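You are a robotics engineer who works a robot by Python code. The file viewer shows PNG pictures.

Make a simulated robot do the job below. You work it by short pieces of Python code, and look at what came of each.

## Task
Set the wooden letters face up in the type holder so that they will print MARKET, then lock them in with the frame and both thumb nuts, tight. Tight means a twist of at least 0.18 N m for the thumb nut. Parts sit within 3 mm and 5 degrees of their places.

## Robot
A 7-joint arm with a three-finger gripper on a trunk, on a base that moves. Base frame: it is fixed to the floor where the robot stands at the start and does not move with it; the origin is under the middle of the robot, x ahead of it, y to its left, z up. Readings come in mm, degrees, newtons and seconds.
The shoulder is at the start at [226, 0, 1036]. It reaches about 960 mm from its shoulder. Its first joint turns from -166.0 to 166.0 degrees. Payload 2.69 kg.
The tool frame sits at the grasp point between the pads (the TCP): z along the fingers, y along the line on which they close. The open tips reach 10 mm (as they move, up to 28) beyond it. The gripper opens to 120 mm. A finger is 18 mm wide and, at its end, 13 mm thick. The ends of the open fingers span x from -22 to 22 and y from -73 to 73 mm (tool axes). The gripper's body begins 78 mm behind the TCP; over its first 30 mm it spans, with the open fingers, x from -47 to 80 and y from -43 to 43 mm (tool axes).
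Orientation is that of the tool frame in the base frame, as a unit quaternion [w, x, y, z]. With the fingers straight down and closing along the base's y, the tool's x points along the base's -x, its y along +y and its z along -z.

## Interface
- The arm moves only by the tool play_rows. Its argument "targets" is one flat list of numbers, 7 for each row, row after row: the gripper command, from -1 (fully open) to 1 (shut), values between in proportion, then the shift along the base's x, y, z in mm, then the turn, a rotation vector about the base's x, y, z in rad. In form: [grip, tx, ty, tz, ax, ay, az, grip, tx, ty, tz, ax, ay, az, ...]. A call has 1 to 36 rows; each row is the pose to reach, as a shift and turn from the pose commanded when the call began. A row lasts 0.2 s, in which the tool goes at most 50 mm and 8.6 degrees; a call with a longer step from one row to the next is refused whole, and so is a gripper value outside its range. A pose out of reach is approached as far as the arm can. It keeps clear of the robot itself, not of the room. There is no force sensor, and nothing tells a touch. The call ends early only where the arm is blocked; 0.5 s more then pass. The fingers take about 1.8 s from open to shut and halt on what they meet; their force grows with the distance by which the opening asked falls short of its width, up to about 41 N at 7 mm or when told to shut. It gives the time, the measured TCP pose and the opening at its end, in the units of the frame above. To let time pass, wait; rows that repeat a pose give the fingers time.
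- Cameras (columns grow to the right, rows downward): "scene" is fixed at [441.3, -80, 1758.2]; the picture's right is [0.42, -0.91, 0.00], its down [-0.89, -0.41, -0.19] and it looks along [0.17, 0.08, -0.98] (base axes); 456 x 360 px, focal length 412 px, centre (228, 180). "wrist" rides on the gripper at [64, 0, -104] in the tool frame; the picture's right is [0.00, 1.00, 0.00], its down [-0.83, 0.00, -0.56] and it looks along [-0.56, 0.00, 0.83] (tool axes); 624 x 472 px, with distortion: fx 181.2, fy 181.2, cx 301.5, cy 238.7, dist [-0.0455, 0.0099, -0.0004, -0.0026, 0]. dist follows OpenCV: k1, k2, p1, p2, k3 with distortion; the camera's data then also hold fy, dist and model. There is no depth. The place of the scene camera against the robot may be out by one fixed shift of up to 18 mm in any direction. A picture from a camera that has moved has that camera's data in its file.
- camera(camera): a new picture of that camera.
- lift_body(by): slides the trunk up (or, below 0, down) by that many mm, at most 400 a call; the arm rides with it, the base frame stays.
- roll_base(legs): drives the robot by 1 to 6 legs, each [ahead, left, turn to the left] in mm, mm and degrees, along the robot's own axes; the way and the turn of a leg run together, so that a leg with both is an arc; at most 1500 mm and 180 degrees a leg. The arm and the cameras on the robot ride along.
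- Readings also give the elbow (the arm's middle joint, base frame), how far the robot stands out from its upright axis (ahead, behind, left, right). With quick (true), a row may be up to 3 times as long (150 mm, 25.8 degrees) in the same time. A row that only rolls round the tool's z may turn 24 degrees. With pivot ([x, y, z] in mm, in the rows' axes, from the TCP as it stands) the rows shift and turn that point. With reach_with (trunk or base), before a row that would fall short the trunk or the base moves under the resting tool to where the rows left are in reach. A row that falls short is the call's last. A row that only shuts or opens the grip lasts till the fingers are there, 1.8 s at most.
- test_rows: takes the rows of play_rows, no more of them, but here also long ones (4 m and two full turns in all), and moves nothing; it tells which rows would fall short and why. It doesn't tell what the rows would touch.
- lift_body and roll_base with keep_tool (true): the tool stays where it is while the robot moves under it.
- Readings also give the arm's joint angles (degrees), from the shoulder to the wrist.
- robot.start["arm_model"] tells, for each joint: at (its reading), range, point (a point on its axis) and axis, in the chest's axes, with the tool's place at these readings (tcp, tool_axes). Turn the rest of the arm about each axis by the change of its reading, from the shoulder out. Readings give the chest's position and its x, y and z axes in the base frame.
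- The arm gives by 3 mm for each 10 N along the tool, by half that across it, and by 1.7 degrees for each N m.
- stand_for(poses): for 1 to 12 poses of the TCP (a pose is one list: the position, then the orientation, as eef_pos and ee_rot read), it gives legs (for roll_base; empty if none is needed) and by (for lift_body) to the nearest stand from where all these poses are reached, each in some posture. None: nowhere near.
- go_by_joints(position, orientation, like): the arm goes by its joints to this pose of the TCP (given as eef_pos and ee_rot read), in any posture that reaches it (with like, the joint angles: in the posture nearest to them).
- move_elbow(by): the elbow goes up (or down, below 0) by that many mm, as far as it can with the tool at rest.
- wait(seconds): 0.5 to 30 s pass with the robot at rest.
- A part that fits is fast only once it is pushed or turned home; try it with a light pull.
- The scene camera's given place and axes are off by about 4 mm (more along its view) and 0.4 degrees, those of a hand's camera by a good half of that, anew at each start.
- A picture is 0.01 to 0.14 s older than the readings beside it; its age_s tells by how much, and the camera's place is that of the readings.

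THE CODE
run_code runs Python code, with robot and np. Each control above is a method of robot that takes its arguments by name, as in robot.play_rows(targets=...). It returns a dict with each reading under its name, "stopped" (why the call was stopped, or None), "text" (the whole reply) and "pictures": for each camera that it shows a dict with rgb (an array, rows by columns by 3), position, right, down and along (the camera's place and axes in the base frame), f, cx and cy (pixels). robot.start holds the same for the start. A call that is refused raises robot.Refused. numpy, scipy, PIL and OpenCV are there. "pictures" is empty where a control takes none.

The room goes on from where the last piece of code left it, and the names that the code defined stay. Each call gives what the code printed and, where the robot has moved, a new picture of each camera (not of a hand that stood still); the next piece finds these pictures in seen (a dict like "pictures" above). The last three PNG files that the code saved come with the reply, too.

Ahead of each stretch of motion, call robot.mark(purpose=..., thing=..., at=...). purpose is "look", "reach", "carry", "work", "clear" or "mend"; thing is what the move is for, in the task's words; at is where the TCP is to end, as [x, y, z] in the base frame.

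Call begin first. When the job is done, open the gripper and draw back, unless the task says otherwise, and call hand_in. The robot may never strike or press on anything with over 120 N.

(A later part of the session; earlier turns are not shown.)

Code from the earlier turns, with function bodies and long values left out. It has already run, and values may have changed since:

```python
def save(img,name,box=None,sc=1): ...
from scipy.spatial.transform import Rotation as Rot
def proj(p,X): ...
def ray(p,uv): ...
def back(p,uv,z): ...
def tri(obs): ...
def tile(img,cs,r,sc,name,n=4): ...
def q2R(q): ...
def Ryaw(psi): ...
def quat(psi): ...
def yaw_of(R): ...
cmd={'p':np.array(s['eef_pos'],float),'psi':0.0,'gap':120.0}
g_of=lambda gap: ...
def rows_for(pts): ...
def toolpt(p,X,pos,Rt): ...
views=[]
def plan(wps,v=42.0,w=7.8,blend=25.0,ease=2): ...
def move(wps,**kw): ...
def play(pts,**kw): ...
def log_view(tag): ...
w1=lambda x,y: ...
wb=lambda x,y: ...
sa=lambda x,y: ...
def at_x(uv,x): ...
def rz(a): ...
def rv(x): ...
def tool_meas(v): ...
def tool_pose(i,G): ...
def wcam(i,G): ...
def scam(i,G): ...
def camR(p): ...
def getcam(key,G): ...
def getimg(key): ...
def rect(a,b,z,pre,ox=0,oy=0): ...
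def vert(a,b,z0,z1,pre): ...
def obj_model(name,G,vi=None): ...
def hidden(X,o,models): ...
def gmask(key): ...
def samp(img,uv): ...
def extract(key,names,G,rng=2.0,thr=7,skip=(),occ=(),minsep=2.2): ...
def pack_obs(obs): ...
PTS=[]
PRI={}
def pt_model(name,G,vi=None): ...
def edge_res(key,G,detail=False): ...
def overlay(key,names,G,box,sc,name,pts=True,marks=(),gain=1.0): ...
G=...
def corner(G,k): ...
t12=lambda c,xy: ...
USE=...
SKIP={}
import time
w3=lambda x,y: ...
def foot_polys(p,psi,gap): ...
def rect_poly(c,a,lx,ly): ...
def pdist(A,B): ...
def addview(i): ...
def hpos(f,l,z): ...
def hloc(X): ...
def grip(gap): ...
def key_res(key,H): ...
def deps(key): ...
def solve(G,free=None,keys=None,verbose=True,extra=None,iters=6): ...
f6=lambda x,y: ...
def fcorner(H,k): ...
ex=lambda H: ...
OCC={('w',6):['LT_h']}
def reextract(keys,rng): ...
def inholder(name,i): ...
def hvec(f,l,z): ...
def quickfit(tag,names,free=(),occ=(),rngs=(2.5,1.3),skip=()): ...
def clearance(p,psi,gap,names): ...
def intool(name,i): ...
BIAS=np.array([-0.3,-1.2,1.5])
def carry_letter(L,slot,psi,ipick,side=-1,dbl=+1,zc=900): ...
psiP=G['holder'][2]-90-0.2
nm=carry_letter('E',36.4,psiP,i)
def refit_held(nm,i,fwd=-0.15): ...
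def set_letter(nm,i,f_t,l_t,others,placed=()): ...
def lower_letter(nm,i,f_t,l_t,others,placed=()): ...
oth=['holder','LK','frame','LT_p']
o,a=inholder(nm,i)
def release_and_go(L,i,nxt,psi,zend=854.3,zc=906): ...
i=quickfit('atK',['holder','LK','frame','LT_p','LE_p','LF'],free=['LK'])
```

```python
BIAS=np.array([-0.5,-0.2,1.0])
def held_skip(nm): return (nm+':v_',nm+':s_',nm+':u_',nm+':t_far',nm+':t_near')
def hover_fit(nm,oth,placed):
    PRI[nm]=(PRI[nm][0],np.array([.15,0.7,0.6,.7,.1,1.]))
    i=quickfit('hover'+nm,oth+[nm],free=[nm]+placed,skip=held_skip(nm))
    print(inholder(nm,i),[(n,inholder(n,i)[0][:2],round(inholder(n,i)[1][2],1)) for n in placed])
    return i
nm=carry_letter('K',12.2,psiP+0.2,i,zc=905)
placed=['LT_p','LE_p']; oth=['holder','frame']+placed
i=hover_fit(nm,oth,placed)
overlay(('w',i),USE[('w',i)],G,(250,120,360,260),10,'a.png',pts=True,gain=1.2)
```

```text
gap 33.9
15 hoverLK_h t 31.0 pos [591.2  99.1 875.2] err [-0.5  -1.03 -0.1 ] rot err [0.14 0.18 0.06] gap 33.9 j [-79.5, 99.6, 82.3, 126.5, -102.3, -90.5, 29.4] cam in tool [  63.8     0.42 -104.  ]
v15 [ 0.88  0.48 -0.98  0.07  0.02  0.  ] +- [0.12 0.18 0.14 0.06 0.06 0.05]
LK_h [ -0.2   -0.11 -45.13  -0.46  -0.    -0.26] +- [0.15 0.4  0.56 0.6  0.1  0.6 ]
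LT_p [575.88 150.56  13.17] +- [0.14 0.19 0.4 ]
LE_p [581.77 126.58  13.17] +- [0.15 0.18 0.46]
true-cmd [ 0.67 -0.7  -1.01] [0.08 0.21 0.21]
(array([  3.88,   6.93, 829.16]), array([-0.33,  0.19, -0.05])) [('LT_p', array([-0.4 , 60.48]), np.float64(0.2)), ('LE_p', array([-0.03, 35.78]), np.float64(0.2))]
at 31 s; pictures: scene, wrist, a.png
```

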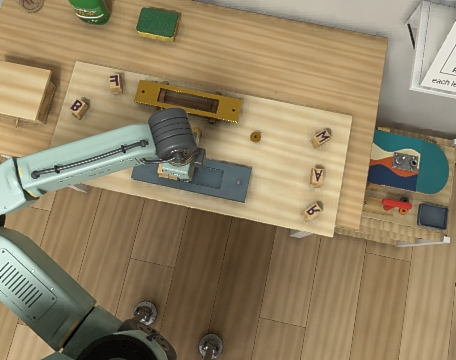

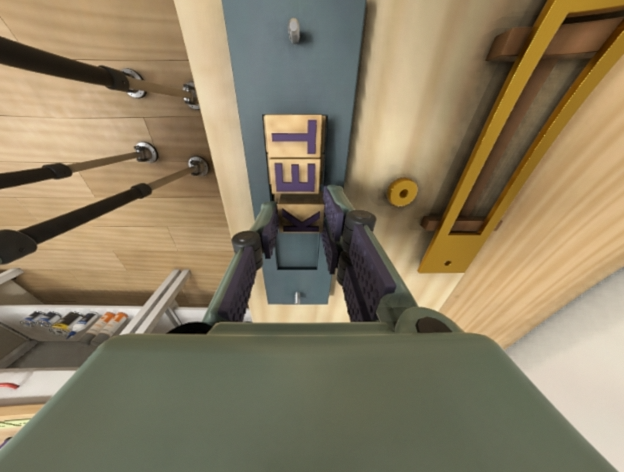

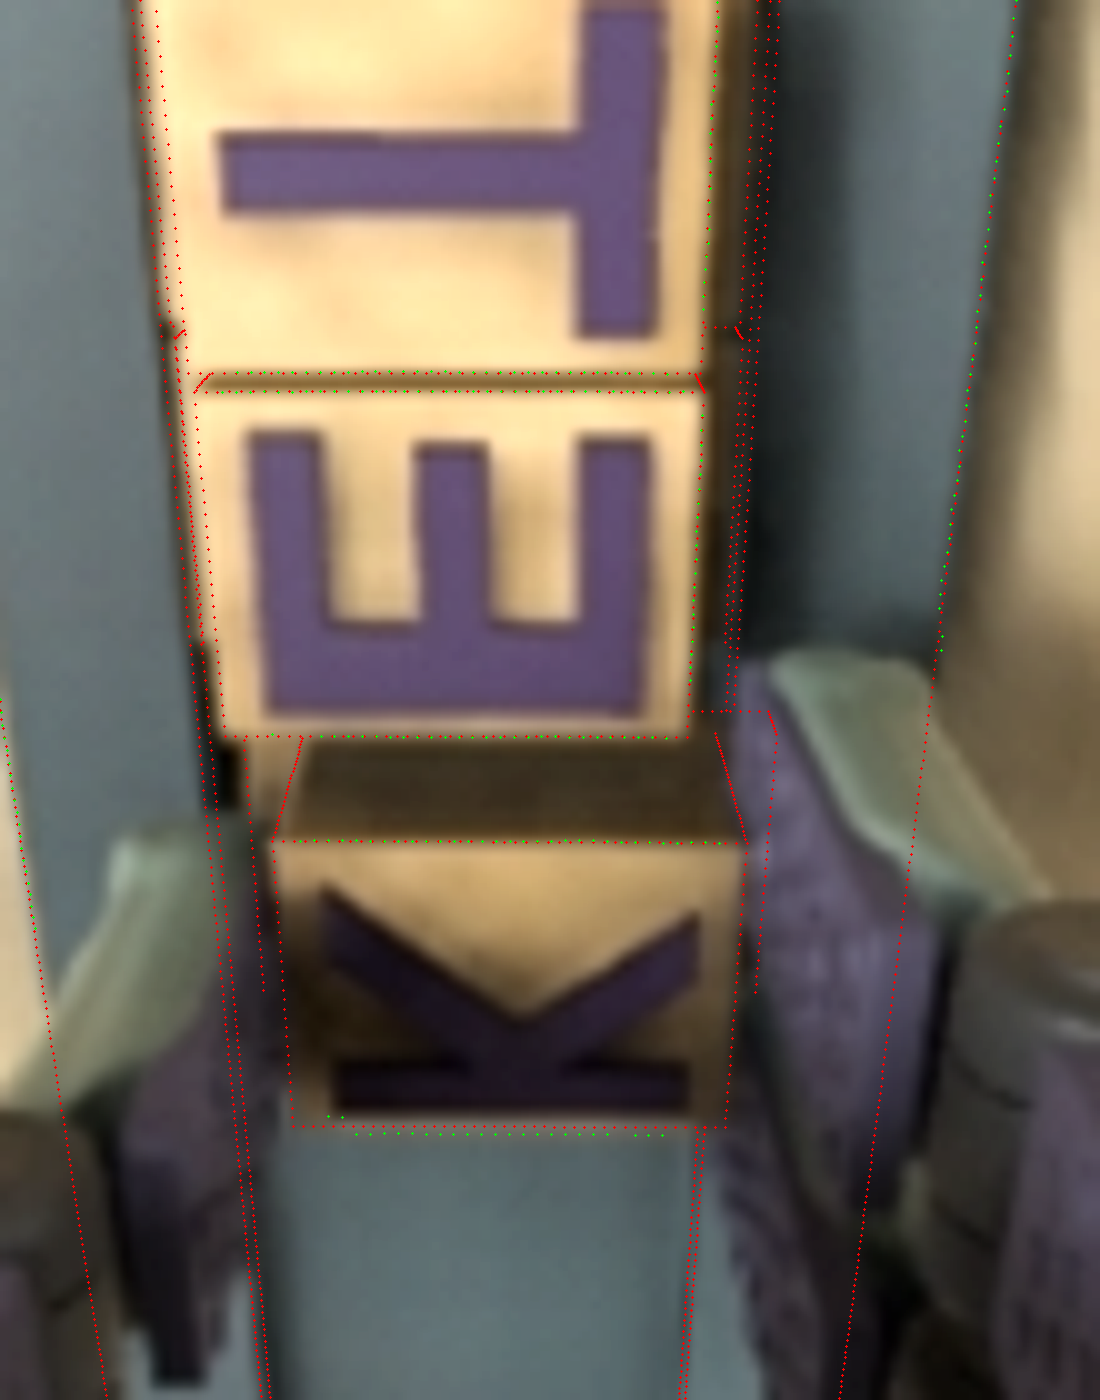

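```python
lt=12.2
i=set_letter(nm,i,0.0,lt,oth,placed)
o,a=inholder(nm,i)
if abs(o[0])<1.4 and abs(o[1]-lt)<1.6: i=lower_letter(nm,i,0.0,lt,oth,placed)
overlay(('w',i),USE[('w',i)],G,(250,120,360,260),9,'a.png',pts=False,gain=1.1)
```

```text
from [  3.88   6.93 829.16] [-0.33  0.19 -0.05]
16 rimLK_h t 31.7 pos [587.6 105.  875.6] err [0.86 0.6  0.46] rot err [-0.02  0.16  0.02] gap 33.9 j [-80.8, 99.4, 81.9, 127.2, -102.5, -90.7, 29.9] cam in tool [  64.09   -0.81 -104.18]
v16 [-0.13 -1.06  0.04  0.01  0.03  0.04] +- [0.12 0.19 0.14 0.06 0.06 0.05]
LT_p [575.87 150.87  12.94] +- [0.13 0.22 0.66]
LE_p [581.43 126.9   12.41] +- [0.16 0.22 0.8 ]
true-cmd [ 0.45 -0.45  0.57] [0.04 0.15 0.19]
rim [ -0.12  12.46 830.57] [-0.39  0.13 -0.02]
17 seatLK_h t 32.8 pos [587.2 104.1 867.5] err [ 0.29 -0.07  2.32] rot err [-0.02  0.16  0.02] gap 33.9 j [-80.9, 98.7, 82.9, 127.5, -101.3, -90.2, 29.8] cam in tool [  64.07   -0.31 -105.38]
v17 [-0.32  0.22 -1.12  0.05  0.02  0.04] +- [0.12 0.18 0.13 0.06 0.05 0.05]
LT_p [575.74 151.06  13.09] +- [0.13 0.28 0.65]
LE_p [580.5  127.93   8.77] +- [0.16 0.28 0.85]
true-cmd [-0.02  0.14  1.92] [0.01 0.09 0.21]
seat [ -0.28  12.84 821.96] [-0.43  0.08 -0.01] floor 821.81571703192 [('LT_p', array([-0.43, 60.99]), np.float64(0.2)), ('LE_p', array([-0.96, 37.38]), np.float64(-4.2))]
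at 33 s; pictures: scene, wrist, a.png
```

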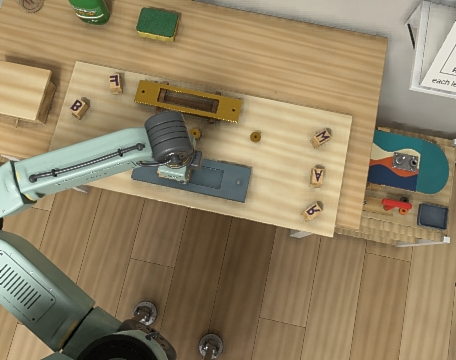

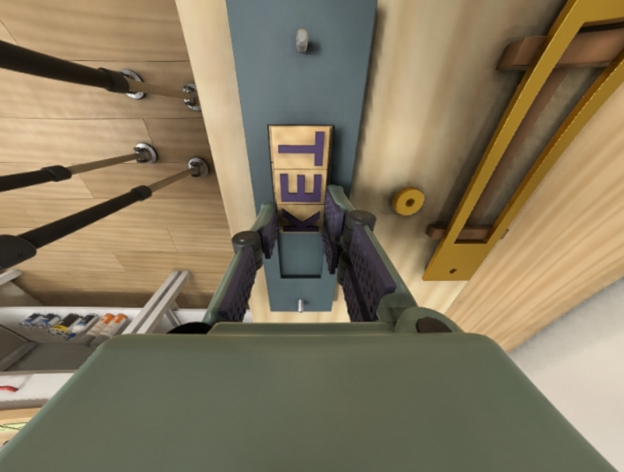

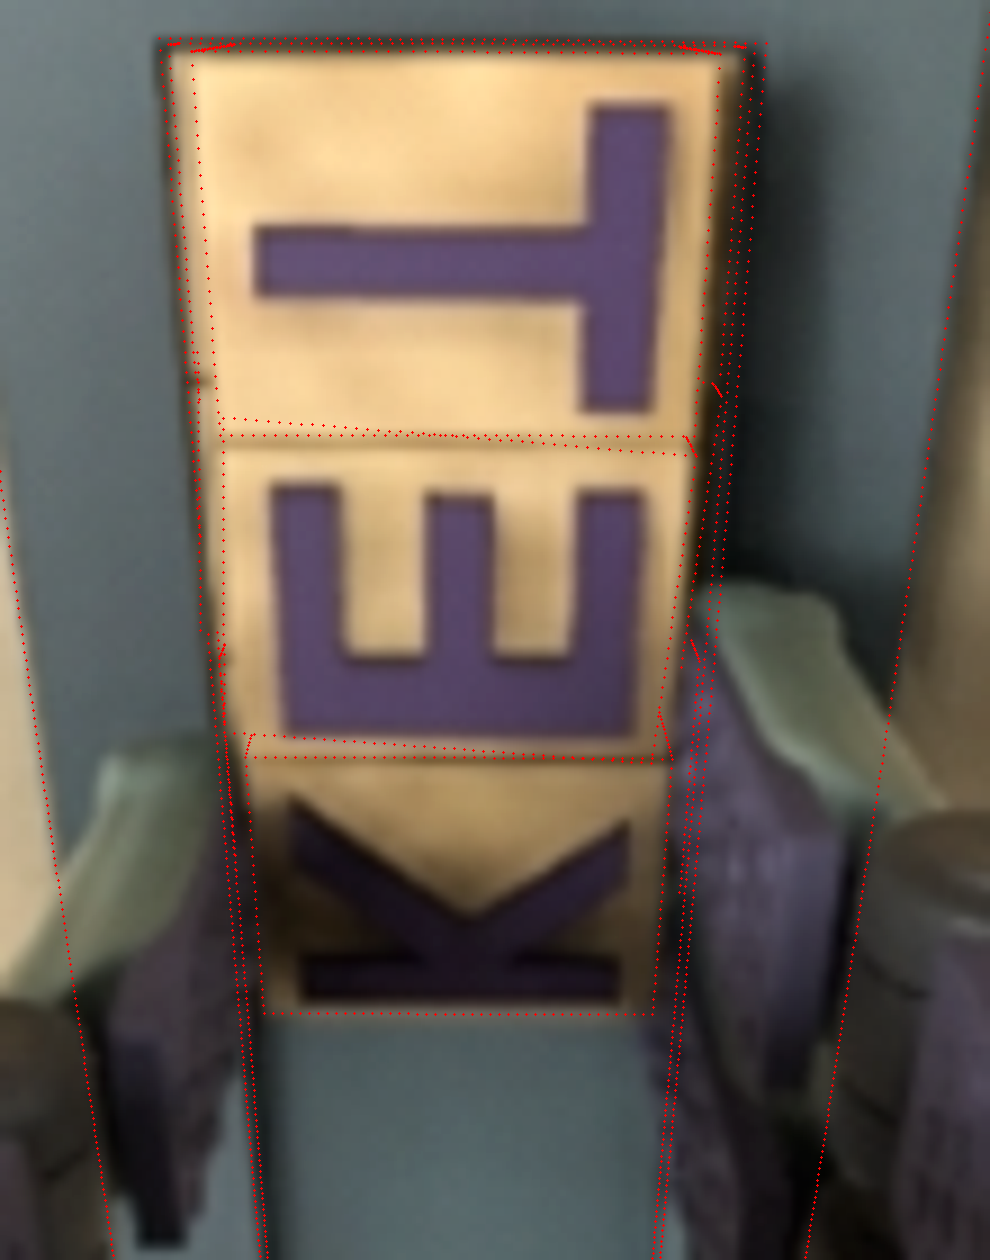

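```python
def setp(n,f,l):
    G[n]=np.r_[hpos(f,l,0)[:2],G['holder'][2]]; PRI[n]=(G[n].copy(),np.array([.7,.7,.5]))
setp('LE_p',-0.5,36.5); setp('LT_p',-0.43,60.7)
X=G['LR']; print(robot.test_rows(targets=rows_for([((X[0],X[1],906),-10,56),((X[0],X[1],906),X[2]-90,56),((X[0],X[1],854),X[2]-90,56)]))['text'])
r=release_and_go('K',i,'R',G['LR'][2]-90)
setp('LK_p',-0.28,12.7)
i=quickfit('atR',['holder','LR','LA','LM','frame'],free=['LR'])
print(intool('LR',i))
overlay(('w',i),USE[('w',i)]+['LT_p','LE_p','LK_p'],G,(200,130,560,325),4.4,'a.png',pts=False)
```

```text
every row is in reach
18 atR t 38.3 pos [ 623.7 -198.3  854.5] err [-1.17 -1.18  0.2 ] rot err [ 0.08  0.31 -0.39] gap 55.5 j [-31.3, 104.0, 90.9, 114.5, -102.7, -83.6, -142.1] cam in tool [  64.09   -0.55 -104.01]
v18 [-0.11  0.69 -0.66 -0.01  0.25  0.01] +- [0.23 0.24 0.26 0.08 0.08 0.08]
LR [ 625.68 -196.93  150.79] +- [0.22 0.23 0.52]
true-cmd [-1.22 -0.65 -0.5 ] [ 0.    0.59 -0.1 ]
(array([ -1.72,  -1.96, -44.  ]), array([-0.29,  0.51,  0.91]))
at 38 s; pictures: scene, wrist, a.png
```

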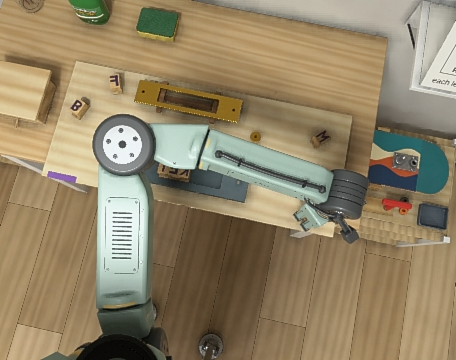

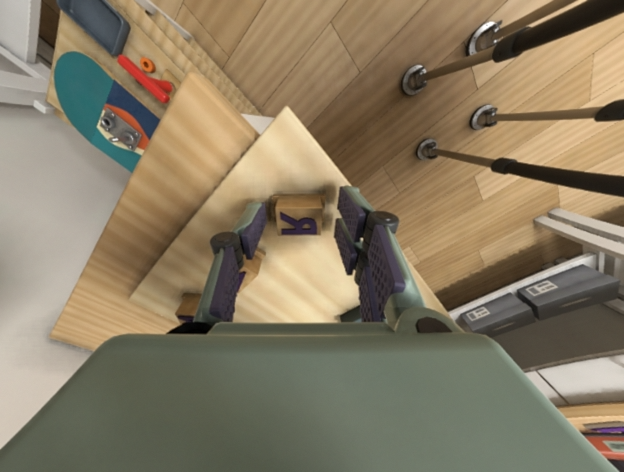

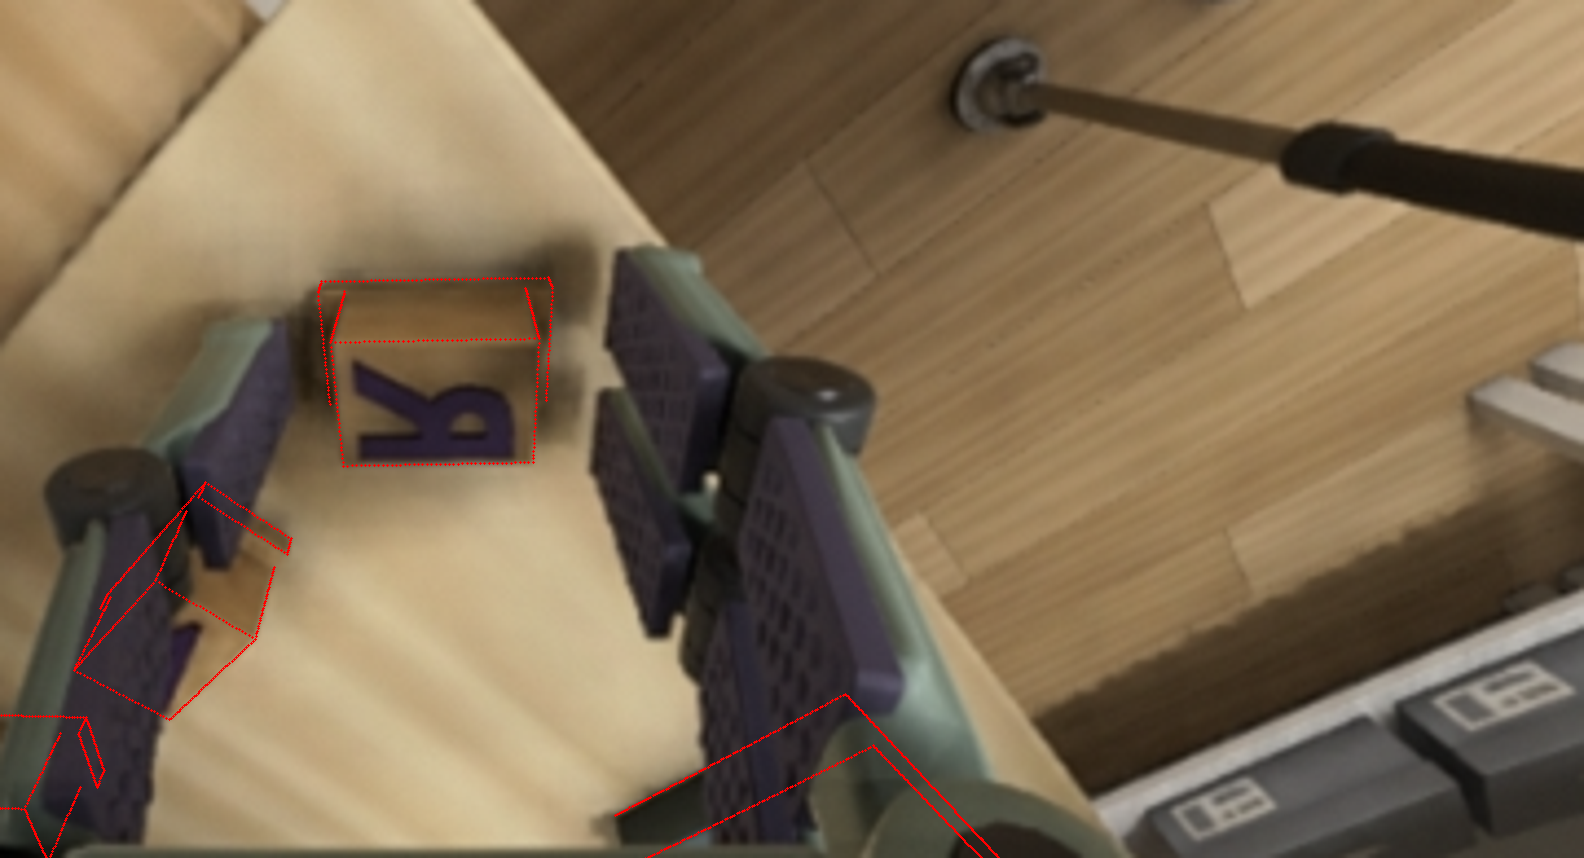

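```python
def carry_letter(L,slot,psi,ipick,side=-1,dbl=+1,zc=900,gapl=4.0):
    o,_=intool('L'+L,ipick); nm='L%s_h'%L
    G[nm]=np.array([-0.2,o[1],o[2],0,0,0.]); PRI[nm]=(G[nm].copy(),np.array([.8,1.0,0.6,1,1,1.]))
    r=grip(28.5); print('gap',r['finger_gap'])
    assert 31<r['finger_gap']<37
    zf=G['zt'][0]+G['hdim'][2]
    robot.mark(purpose='carry',thing='letter '+L,at=hpos(0,slot-o[1]*dbl,zf-5.5-o[2]).round(1).tolist())
    p0=cmd['p'].copy(); tgt=hpos(3.0*dbl,slot+side*gapl-o[1]*dbl,zf+3.8-o[2])-BIAS
    r=move([((p0[0],p0[1],zc),cmd['psi'],28.5),(np.r_[tgt[:2]+hvec(0,side*3,0)[:2],zc+2],psi,28.5),(tgt,psi,28.5)],v=38,blend=16,ease=3)
    return nm
BIAS=np.array([-0.2,-0.2,0.3])
nm=carry_letter('R',-11.2,psiP+0.1,i,zc=902)
placed=['LT_p','LE_p','LK_p']; oth=['holder','frame']+placed
i=hover_fit(nm,oth,placed)
overlay(('w',i),USE[('w',i)],G,(245,70,360,290),6.5,'a.png',pts=True,gain=1.1)
```

```text
gap 34.2
19 hoverLR_h t 44.7 pos [596.6  76.4 875. ] err [ 0.71 -3.28  0.11] rot err [ 0.14  0.18 -0.  ] gap 34.2 j [-75.2, 93.9, 79.1, 126.6, -99.7, -96.7, 24.8] cam in tool [  65.62    0.35 -104.2 ]
v19 [-0.31  0.16  0.44  0.09  0.01  0.17] +- [0.12 0.16 0.14 0.06 0.06 0.05]
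LR_h [ -0.2   -1.8  -44.04  -0.11  -0.    -0.29] +- [0.15 0.41 0.55 0.59 0.1  0.63]
LT_p [575.77 150.68  13.13] +- [0.12 0.17 0.29]
LE_p [581.22 127.19  13.06] +- [0.2  0.68 0.41]
LK_p [586.9  104.21  13.08] +- [0.15 0.18 0.39]
true-cmd [ 0.41 -2.26  0.64] [0.25 0.24 0.29]
(array([  2.81, -16.96, 831.48]), array([ 0.19,  0.18, -0.1 ])) [('LT_p', array([-0.48, 60.62]), np.float64(0.2)), ('LE_p', array([-0.43, 36.5 ]), np.float64(0.1)), ('LK_p', array([-0.03, 12.83]), np.float64(0.2))]
at 45 s; pictures: scene, wrist, a.png
```

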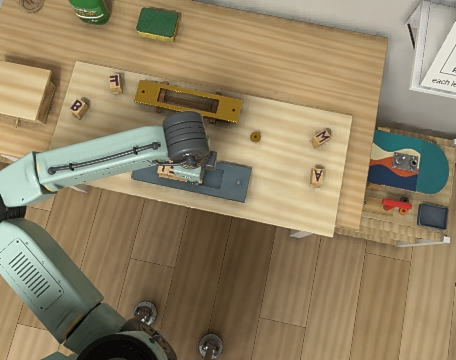

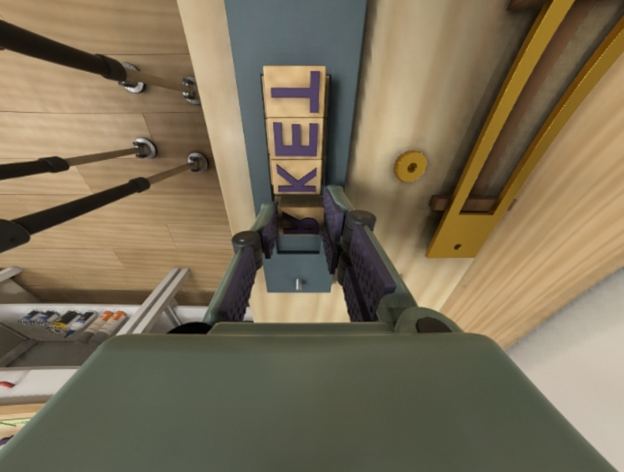

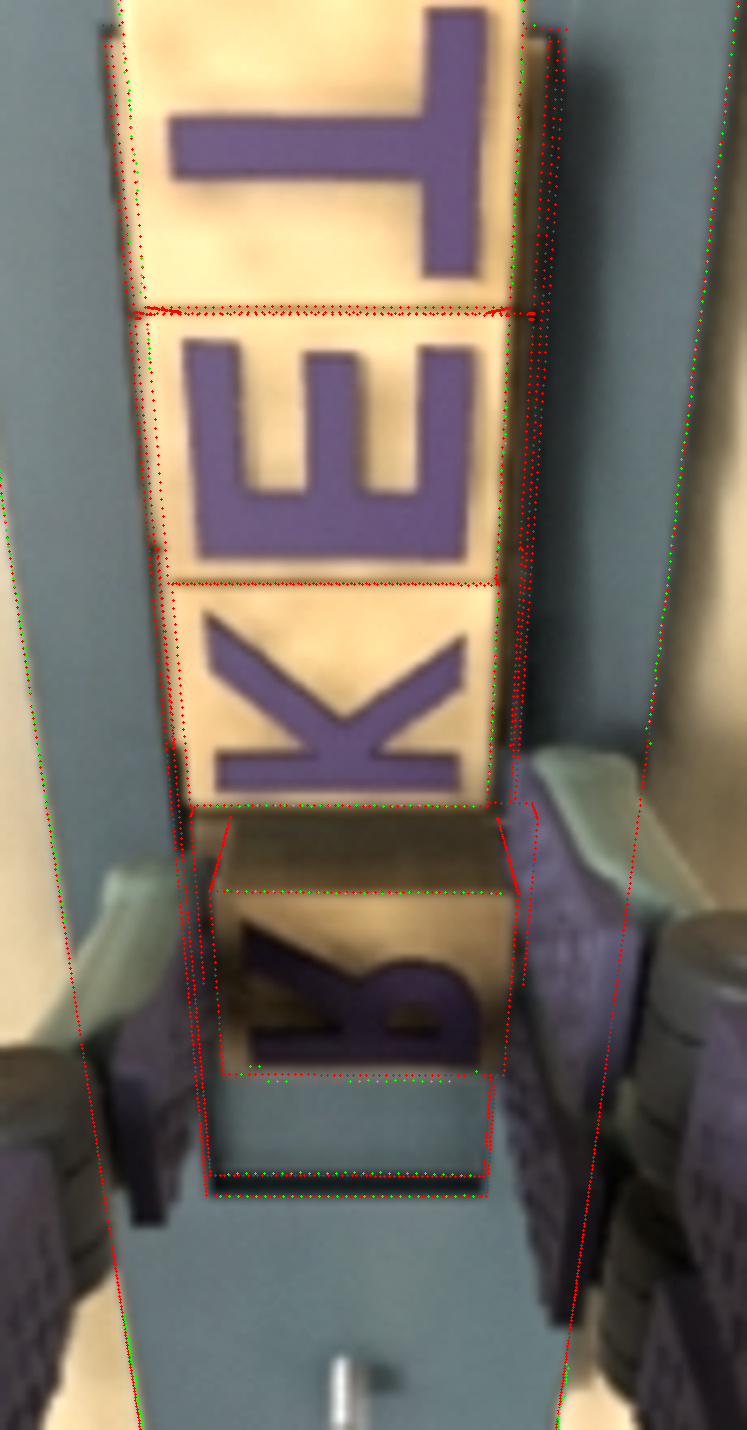

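```python
lt=-11.3
i=set_letter(nm,i,0.0,lt,oth,placed)
o,a=inholder(nm,i)
if abs(o[0])<1.5 and abs(o[1]-lt)<1.8: i=lower_letter(nm,i,0.0,lt,oth,placed)
overlay(('w',i),USE[('w',i)],G,(245,70,360,290),6,'a.png',pts=False,gain=1.1)
```

```text
from [  2.81 -16.96 831.48] [ 0.19  0.18 -0.1 ]
20 rimLR_h t 45.4 pos [592.9  82.  873.3] err [ 1.02 -2.57  0.9 ] rot err [-0.16 -0.02  0.01] gap 34.2 j [-76.7, 93.2, 79.0, 127.2, -99.5, -96.6, 25.8] cam in tool [  64.91    1.07 -104.78]
v20 [-1.03  0.35 -0.16  0.1  -0.05 -0.04] +- [0.13 0.2  0.15 0.06 0.06 0.05]
LT_p [575.87 150.18  13.1 ] +- [0.12 0.21 0.28]
LE_p [581.14 127.17  13.15] +- [0.2  0.68 0.43]
LK_p [586.84 103.87  12.77] +- [0.15 0.2  0.39]
true-cmd [ 0.43 -1.64  1.13] [-0.06 -0.01  0.13]
rim [  0.29 -10.96 829.49] [-0.17  0.   -0.17]
21 seatLR_h t 46.4 pos [591.7  81.8 867. ] err [ 0.02 -2.38  3.47] rot err [-0.3  -0.2   0.01] gap 34.2 j [-76.8, 92.6, 79.9, 127.7, -98.2, -96.1, 25.6] cam in tool [  65.87   -1.15 -103.8 ]
v21 [ 0.63  0.55 -0.06  0.02  0.03  0.09] +- [0.12 0.2  0.14 0.06 0.05 0.05]
LT_p [575.66 150.96  13.07] +- [0.12 0.21 0.28]
LE_p [581.15 127.17  13.01] +- [0.19 0.68 0.4 ]
LK_p [586.44 103.97  12.78] +- [0.2  0.68 0.47]
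true-cmd [-0.04 -0.95  3.26] [-0.2  -0.22  0.17]
seat [ -0.17 -10.67 822.76] [-0.35 -0.17 -0.13] floor 821.81571703192 [('LT_p', array([-0.53, 60.91]), np.float64(0.1)), ('LE_p', array([-0.5, 36.5]), np.float64(0.1)), ('LK_p', array([-0.53, 12.7 ]), np.float64(-0.1))]
at 46 s; pictures: scene, wrist, a.png
```

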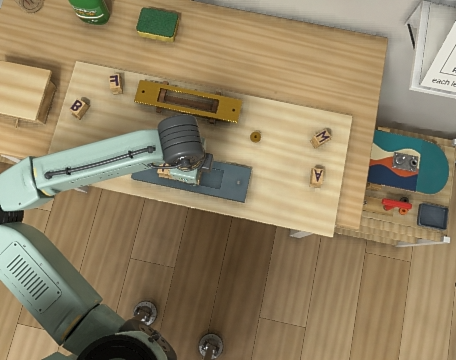

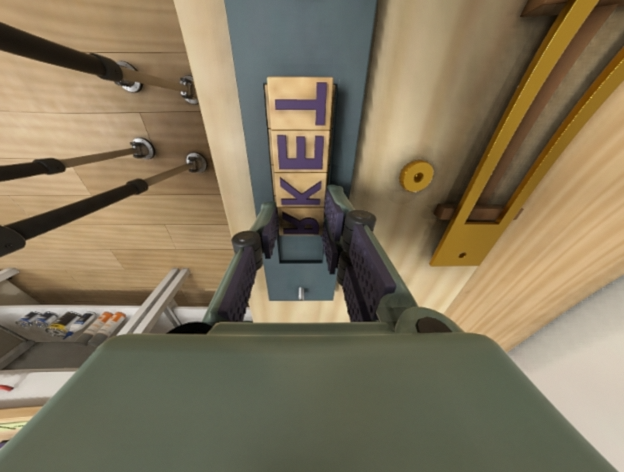

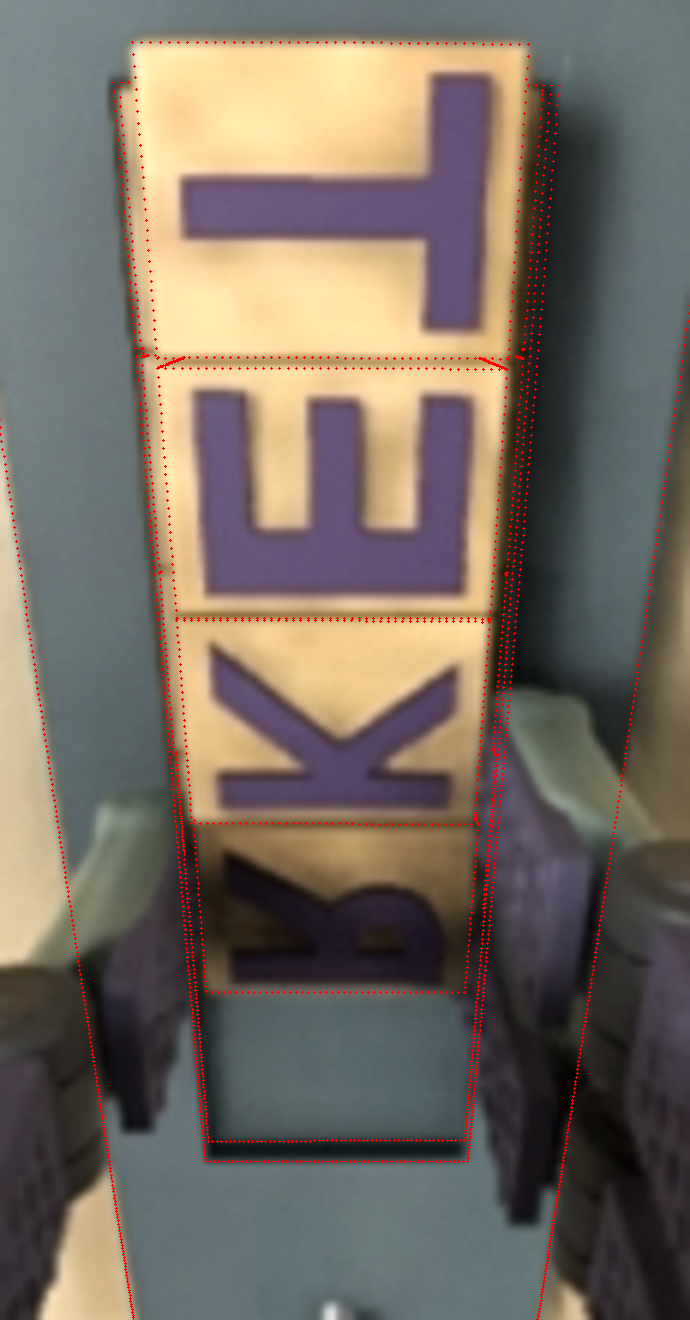

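```python
G['LA'][2]-=180; PRI['LA']=(G['LA'].copy(),np.array([3,3,4.]))
for k in USE:
    if 'LA' in USE[k]: reextract([k],1.1)
X=G['LA']; print(X, clearance((X[0],X[1],0),X[2]-90,56,['LA','LM']))
r=release_and_go('R',i,'A',X[2]-90)
setp('LR_p',-0.2,-10.9)
i=quickfit('atA',['holder','LA','LM'],free=['LA','LM'])
print(intool('LA',i))
overlay(('w',i),USE[('w',i)],G,(0,0,624,325),2.6,'a.png',pts=False)
print(robot.test_rows(targets=rows_for([((X[0],X[1],902),X[2]-90,56),((650,-60,902),15,56),(hpos(0,-35,902),102.9,56),(hpos(0,-35,866),102.9,56),(hpos(0,-60,866),102.9,56)]))['text'])
```

```text
[ 705.15 -175.15   17.71] {'LA': 6.2, 'LM': 25.3}
22 atA t 50.0 pos [ 703.3 -176.5  853.6] err [-1.85 -1.35 -0.7 ] rot err [0.16 0.02 0.27] gap 56.0 j [-30.5, 96.8, 87.8, 101.0, -97.0, -91.1, 1.3] cam in tool [  63.22    0.18 -103.72]
v22 [ 0.05 -0.03 -0.2   0.    0.03 -0.  ] +- [0.58 0.58 0.32 0.1  0.1  0.1 ]
LA [ 705.63 -175.75   17.95] +- [0.58 0.6  0.42]
LM [ 792.07 -149.35  -30.33] +- [0.65 0.61 0.38]
true-cmd [-1.56 -1.68 -1.06] [0.18 0.08 0.38]
(array([  2.29,   0.25, -43.46]), array([-0.2 , -0.02, -0.14]))
every row is in reach
at 50 s; pictures: scene, wrist, a.png
```

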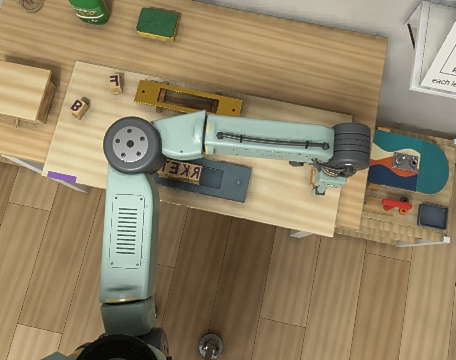

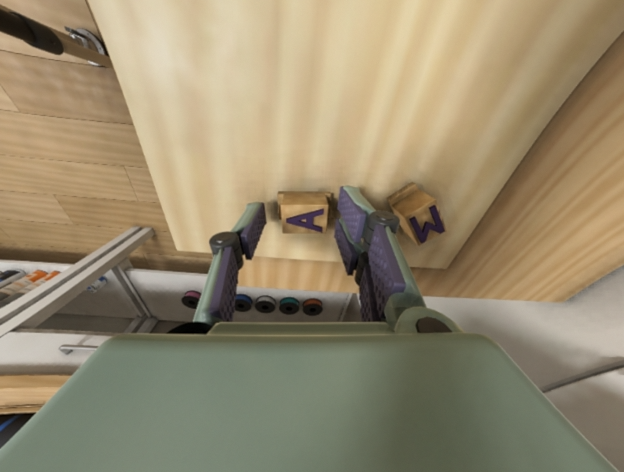

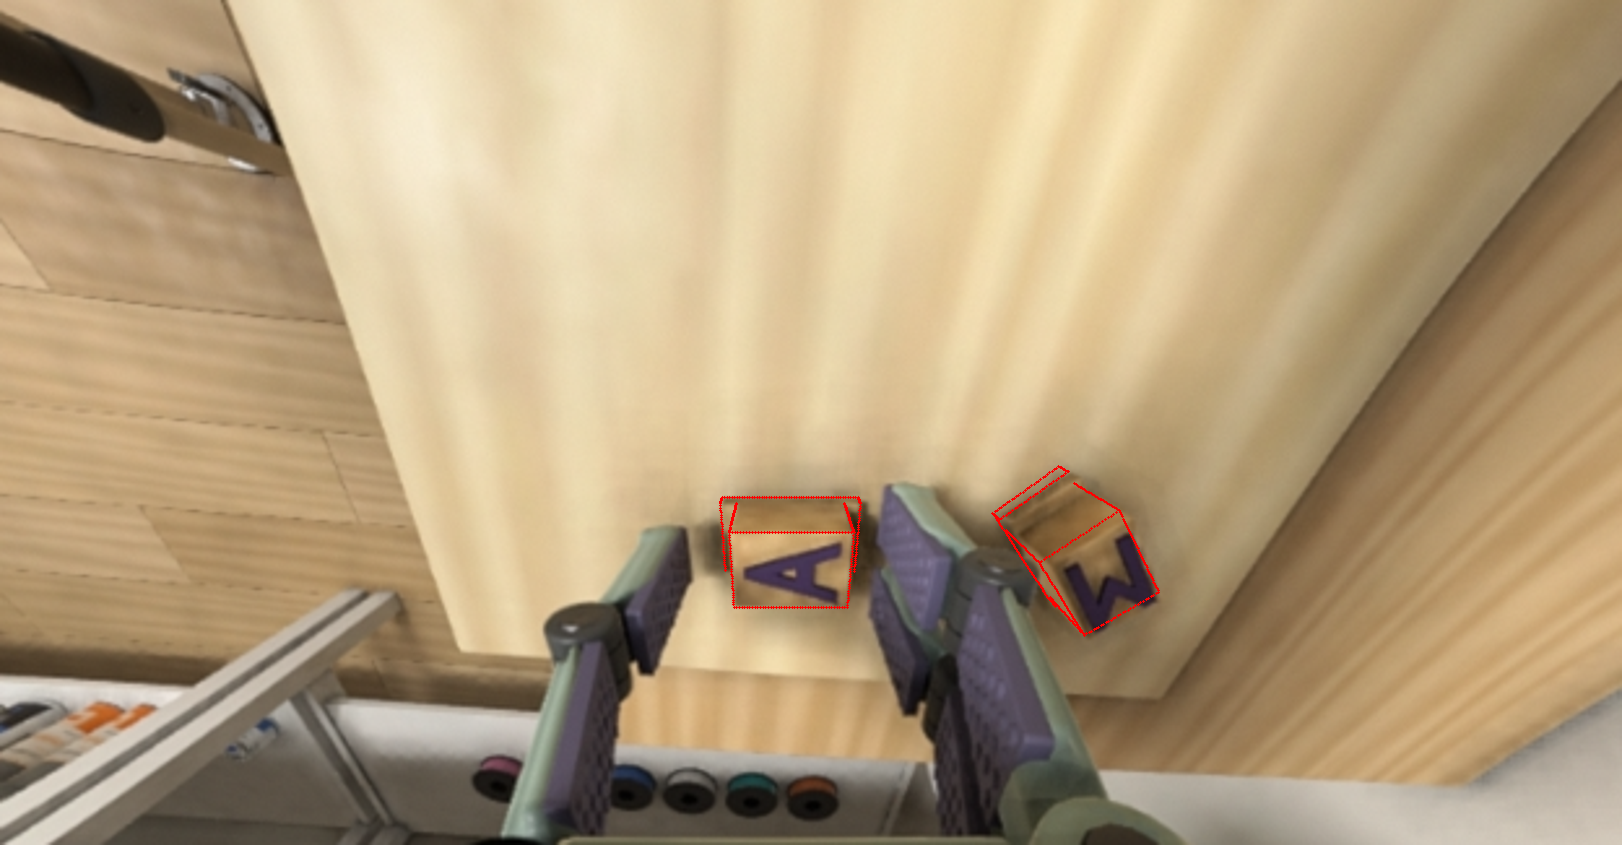

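```python
def rows_for(pts):
    out=[]
    for p,psi,gap in pts: out+=[g_of(gap),*(np.array(p)-cmd['p']),0,0,np.radians(psi-cmd['psi'])]
    return [float(x) for x in out]
def inholder(name,i):
    O,R,_,_=obj_model(name,G,i); Rl=rz(G['holder'][2]).T@R
    if Rl[0,0]<0: Rl=Rl@rz(180)
    return hloc(O),np.degrees(Rot.from_matrix(Rl).as_rotvec())
BIAS=np.array([0,-0.5,0.3])
nm=carry_letter('A',-34.9,psiP+180,i,dbl=-1,zc=902,gapl=4.5)
placed=['LT_p','LE_p','LK_p','LR_p']; oth=['holder','frame']+placed
v=log_view('hoverA_raw'); i=len(views)-1; addview(i)
overlay(('w',i),oth+[nm],G,(100,60,400,325),5,'a.png',pts=False,gain=1.1)
```

```text
gap 33.9
23 hoverA_raw t 57.3 pos [594.1  52.6 874.1] err [-1.53 -0.78 -0.25] rot err [-0.18  0.14  0.19] gap 33.9 j [-74.3, 106.3, 85.2, 127.9, -105.9, -83.6, -156.3] cam in tool [  62.25   -0.65 -104.25]
at 57 s; pictures: scene, wrist, a.png
```

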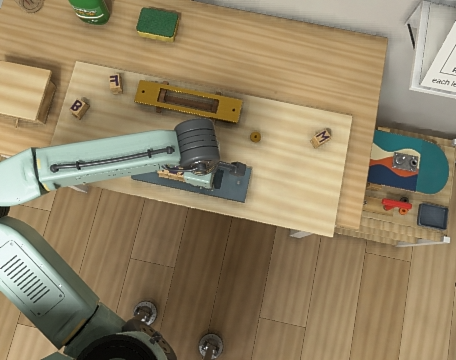

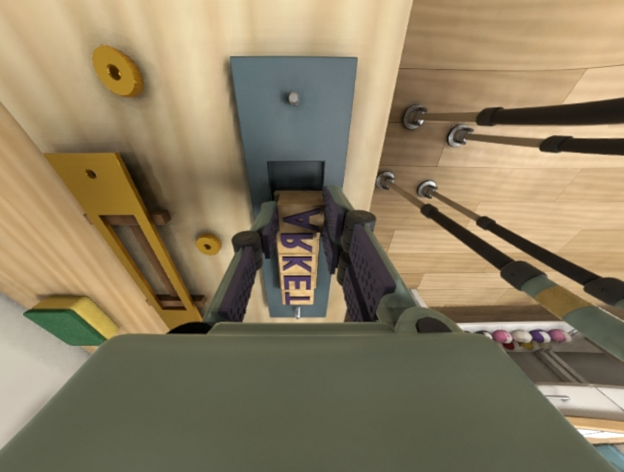

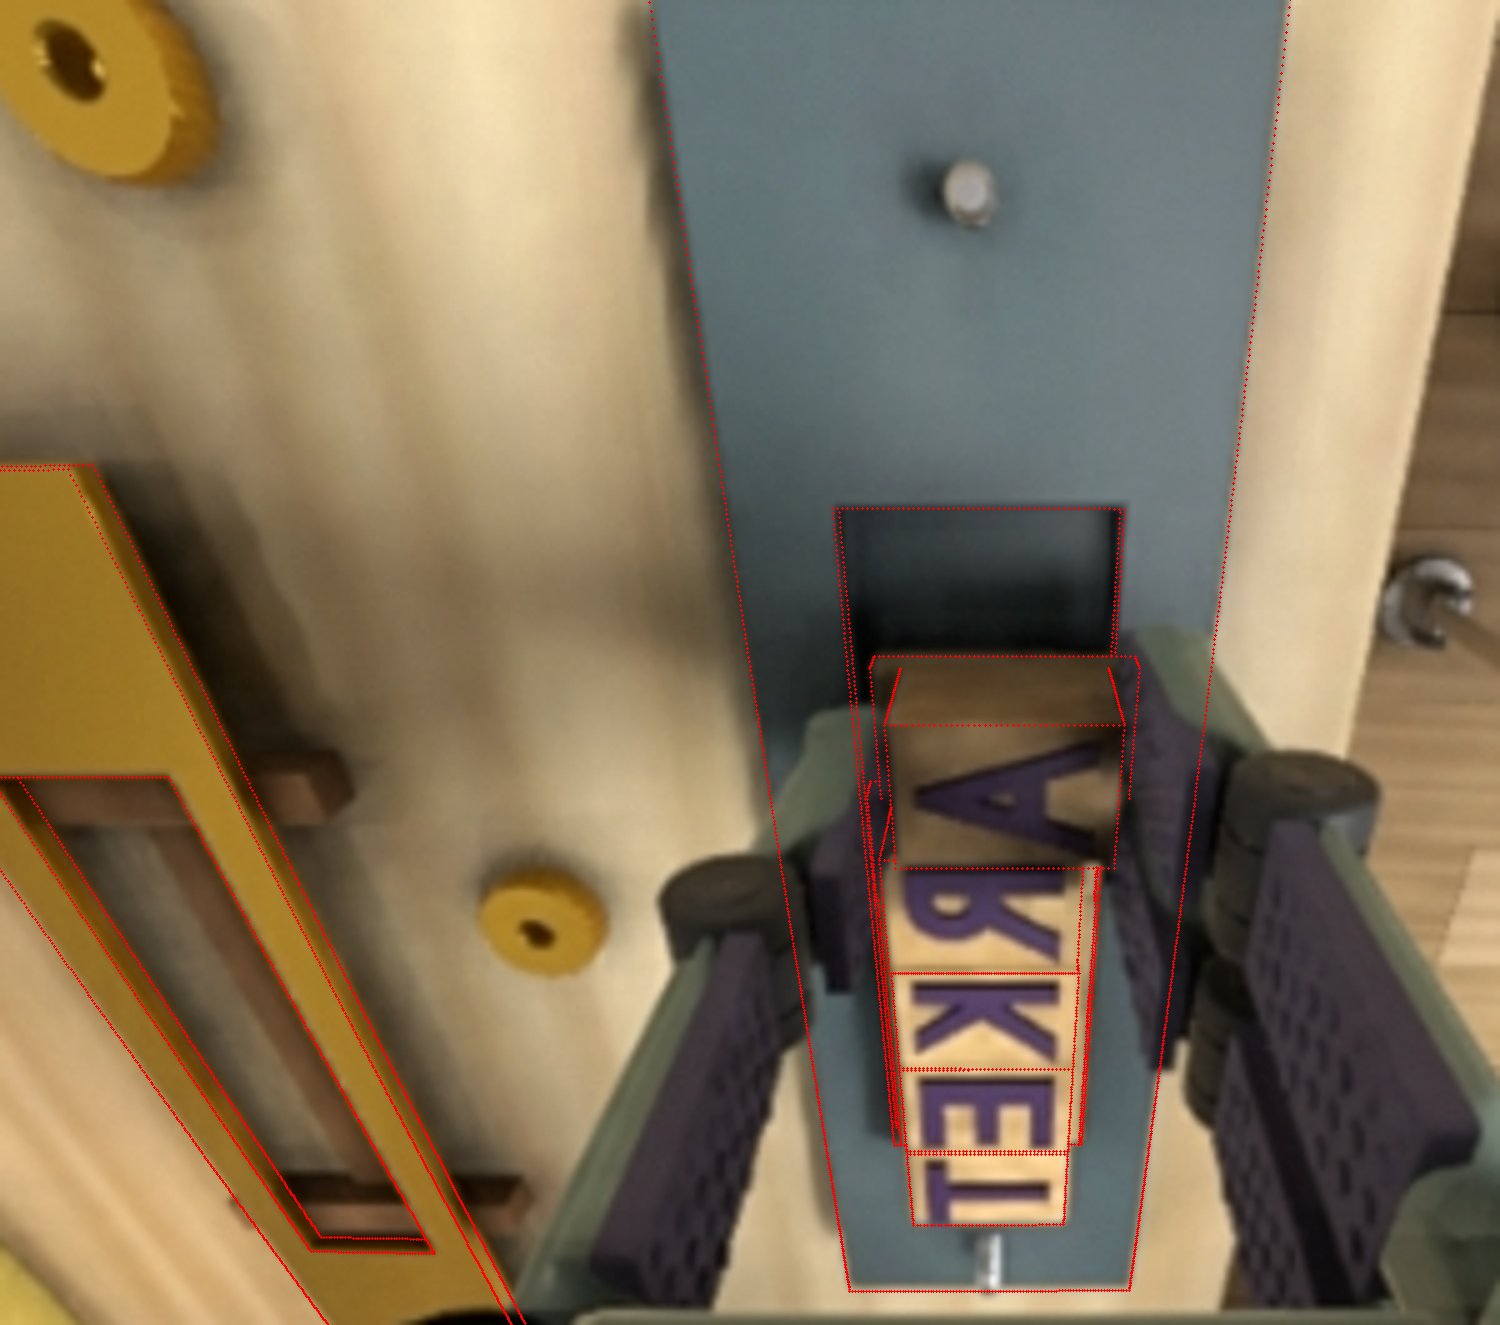

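```python
k=('w',23); USE[k]=['holder','frame']; OCC[k]=placed+[nm]
PTS.append((k,'studRtop',np.array([100+968/5,60+191/5]),.3))
reextract([k],1.8); solve(G,['v23'],keys=[k],verbose=False)
for kk in list(USE):
    mv=[n for n in USE[kk] if '_p' in n or '_h' in n]
    OCC[kk]=list(set(OCC.get(kk,[]))|set(mv)); USE[kk]=[n for n in USE[kk] if n not in mv]
old={n:hloc(np.r_[G[n][:2],0]) for n in placed}
t0=time.time(); reextract(USE,1.1); solve(G,verbose=['mount','zt','holder','hdim','ldim','frame','fdim','stud','LM','scene','v23'],iters=5); print(time.time()-t0)
for n in placed: setp(n,*old[n][:2])
i=23; USE[k]=oth+[nm]; SKIP[k]=held_skip(nm); PRI[nm]=(PRI[nm][0],np.array([.15,0.7,0.6,.7,.1,1.]))
for rng in (1.6,1.1):
    reextract([k],rng); solve(G,['v23',nm]+placed,keys=[k],verbose=[nm])
print(inholder(nm,i),[(n,inholder(n,i)[0][:2],round(inholder(n,i)[1][2],1)) for n in placed])
overlay(k,USE[k],G,(250,150,350,280),11,'a.png',pts=True,gain=1.4)
```

```text
LM [ 792.78 -149.67  -30.1 ] +- [0.4  0.37 0.34]
fdim [ 57.8  255.22   4.38  35.54 147.62 224.18   7.  ] +- [0.12 0.36 0.05 0.08 0.21 0.4  5.  ]
frame [747.8  176.67 825.56  12.89] +- [0.34 0.3  1.5  0.07]
hdim [ 79.53 269.23  17.85  46.02 146.31   5.79] +- [0.1  0.29 0.14 0.12 0.18 0.09]
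holder [589.99  91.64  12.97] +- [0.2  0.2  0.06]
ldim [33.73 23.63 29.14 43.75  5.74] +- [0.06 0.06 0.08 0.09 0.1 ]
mount [-1.83 -0.09  0.13 -0.1   0.37 -0.05] +- [0.24 0.24 1.47 0.04 0.03 0.06]
scene [ 8.29  7.03  5.4   0.29  0.06 -0.01] +- [2.97 2.42 1.95 0.14 0.18 0.07]
stud [223.95  14.97] +- [0.33 0.35]
v23 [ 0.03  0.37  0.53  0.13 -0.03 -0.02] +- [0.37 0.37 0.22 0.06 0.07 0.05]
zt [809.08] +- [1.5]
24.341763496398926
LA_h [ -0.2    0.83 -43.48   0.17  -0.    -0.28] +- [0.15 0.23 0.57 0.45 0.1  0.55]
LA_h [ -0.2    0.83 -43.47   0.17  -0.    -0.29] +- [0.15 0.24 0.57 0.45 0.1  0.56]
(array([ -4.13, -38.62, 831.2 ]), array([-0.22,  0.02, -0.23])) [('LT_p', array([-0.94, 61.49]), np.float64(-0.0)), ('LE_p', array([-0.57, 36.5 ]), np.float64(0.0)), ('LK_p', array([-0.69, 12.7 ]), np.float64(-0.0)), ('LR_p', array([ -0.44, -10.9 ]), np.float64(0.0))]
at 57 s; pictures: a.png
```

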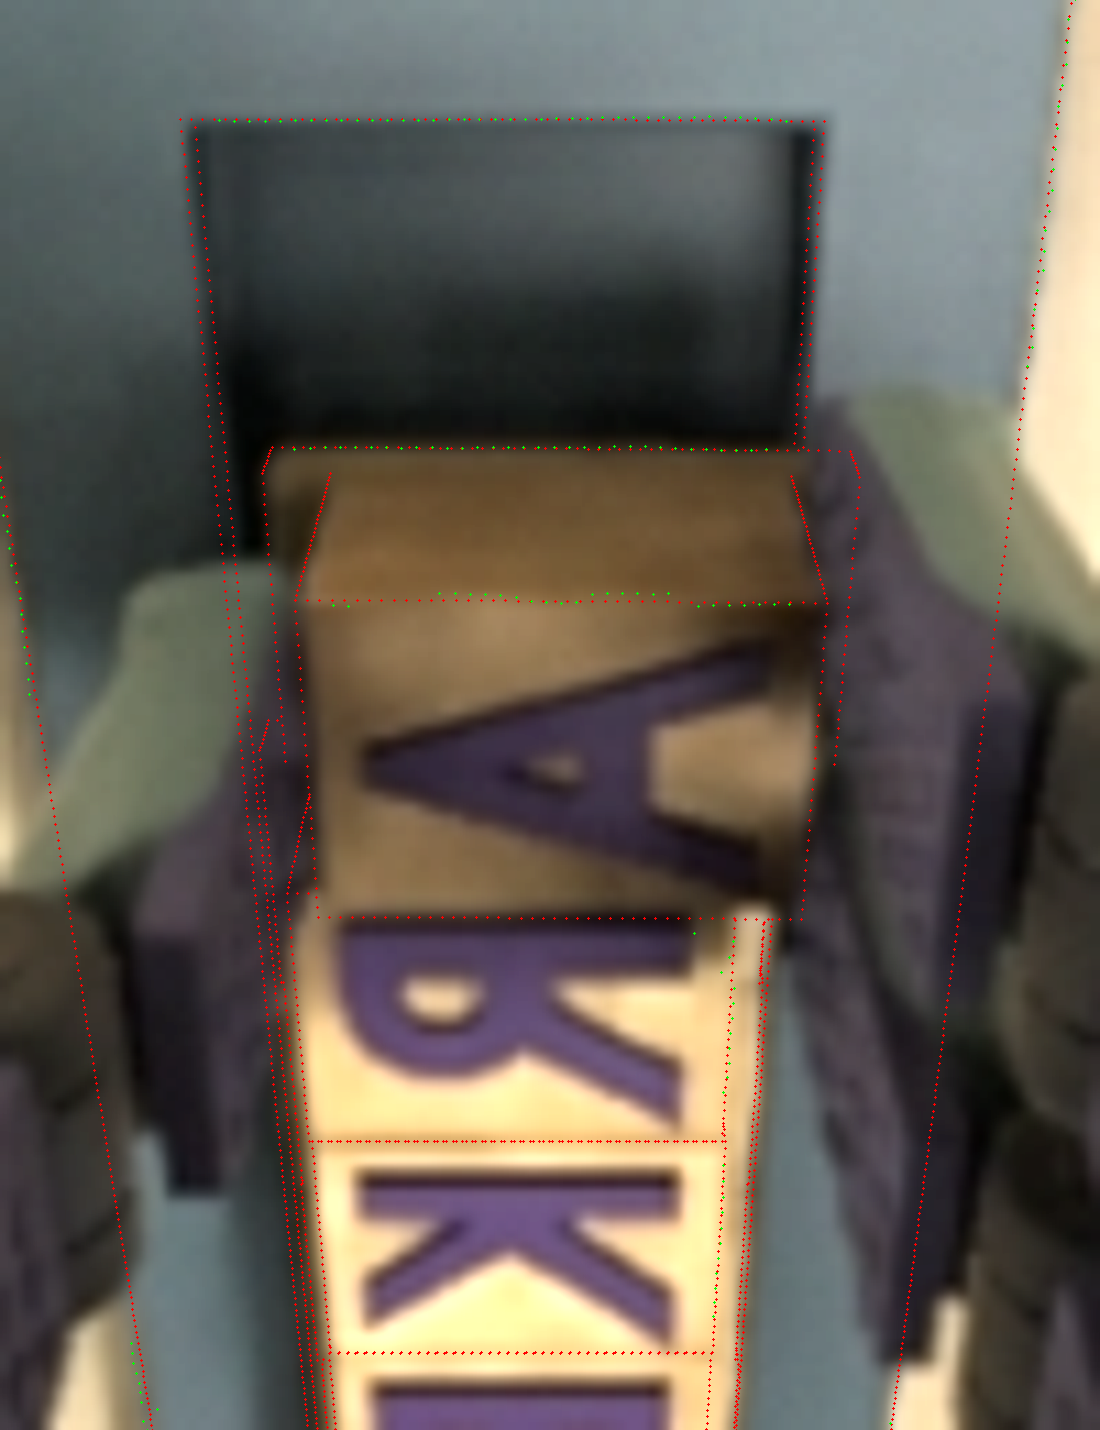

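```python
lt=-35.0
i=set_letter(nm,i,-0.1,lt,oth,placed)
o,a=inholder(nm,i)
if abs(o[0])<1.6 and abs(o[1]-lt)<1.8: i=lower_letter(nm,i,-0.1,lt,oth,placed)
overlay(('w',i),USE[('w',i)],G,(245,150,360,325),8,'a.png',pts=False,gain=1.2)
```

```text
from [ -4.13 -38.62 831.2 ] [-0.22  0.02 -0.23]
24 rimLA_h t 57.9 pos [597.2  57.  872.1] err [-1.54 -0.82  0.41] rot err [-0.18  0.14  0.01] gap 33.9 j [-74.2, 106.0, 85.8, 127.1, -105.5, -83.7, -155.5] cam in tool [  62.69   -1.67 -104.55]
v24 [ 0.2  -0.14 -0.44  0.02  0.03  0.05] +- [0.12 0.1  0.17 0.06 0.07 0.03]
LT_p [575.58 151.18  12.94] +- [0.18 0.35 0.46]
LE_p [581.34 127.1   13.03] +- [0.26 0.68 0.49]
LK_p [585.75 103.69  13.11] +- [0.26 0.68 0.49]
LR_p [592.24  80.98  12.97] +- [0.7 0.7 0.5]
true-cmd [-0.65 -0.1   0.25] [-0.12  0.09  0.15]
rim [  0.39 -35.79 828.47] [-0.27  0.12 -0.21]
25 seatLA_h t 58.8 pos [598.1  59.1 865.7] err [0.02 0.62 2.53] rot err [-0.32 -0.04 -0.08] gap 33.9 j [-74.3, 105.4, 86.4, 127.3, -104.7, -83.3, -155.5] cam in tool [  64.91   -0.47 -104.64]
v25 [-0.37 -0.5   0.78  0.01  0.    0.11] +- [0.12 0.09 0.16 0.05 0.07 0.03]
LT_p [575.5  151.29  13.03] +- [0.18 0.35 0.47]
LE_p [581.31 127.1   12.97] +- [0.7 0.7 0.5]
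LK_p [586.83 103.95  12.99] +- [0.3  0.68 0.5 ]
LR_p [592.24  80.98  12.97] +- [0.7 0.7 0.5]
true-cmd [-0.16 -0.28  3.64] [-0.3   0.04  0.16]
seat [  0.35 -35.42 823.34] [-0.46  0.1  -0.2 ] floor 821.1484638169109 [('LT_p', array([-0.73, 61.37]), np.float64(0.1)), ('LE_p', array([-0.5, 36.5]), np.float64(0.0)), ('LK_p', array([-0.31, 12.7 ]), np.float64(0.0)), ('LR_p', array([ -0.2, -10.9]), np.float64(0.0))]
at 59 s; pictures: scene, wrist, a.png
```

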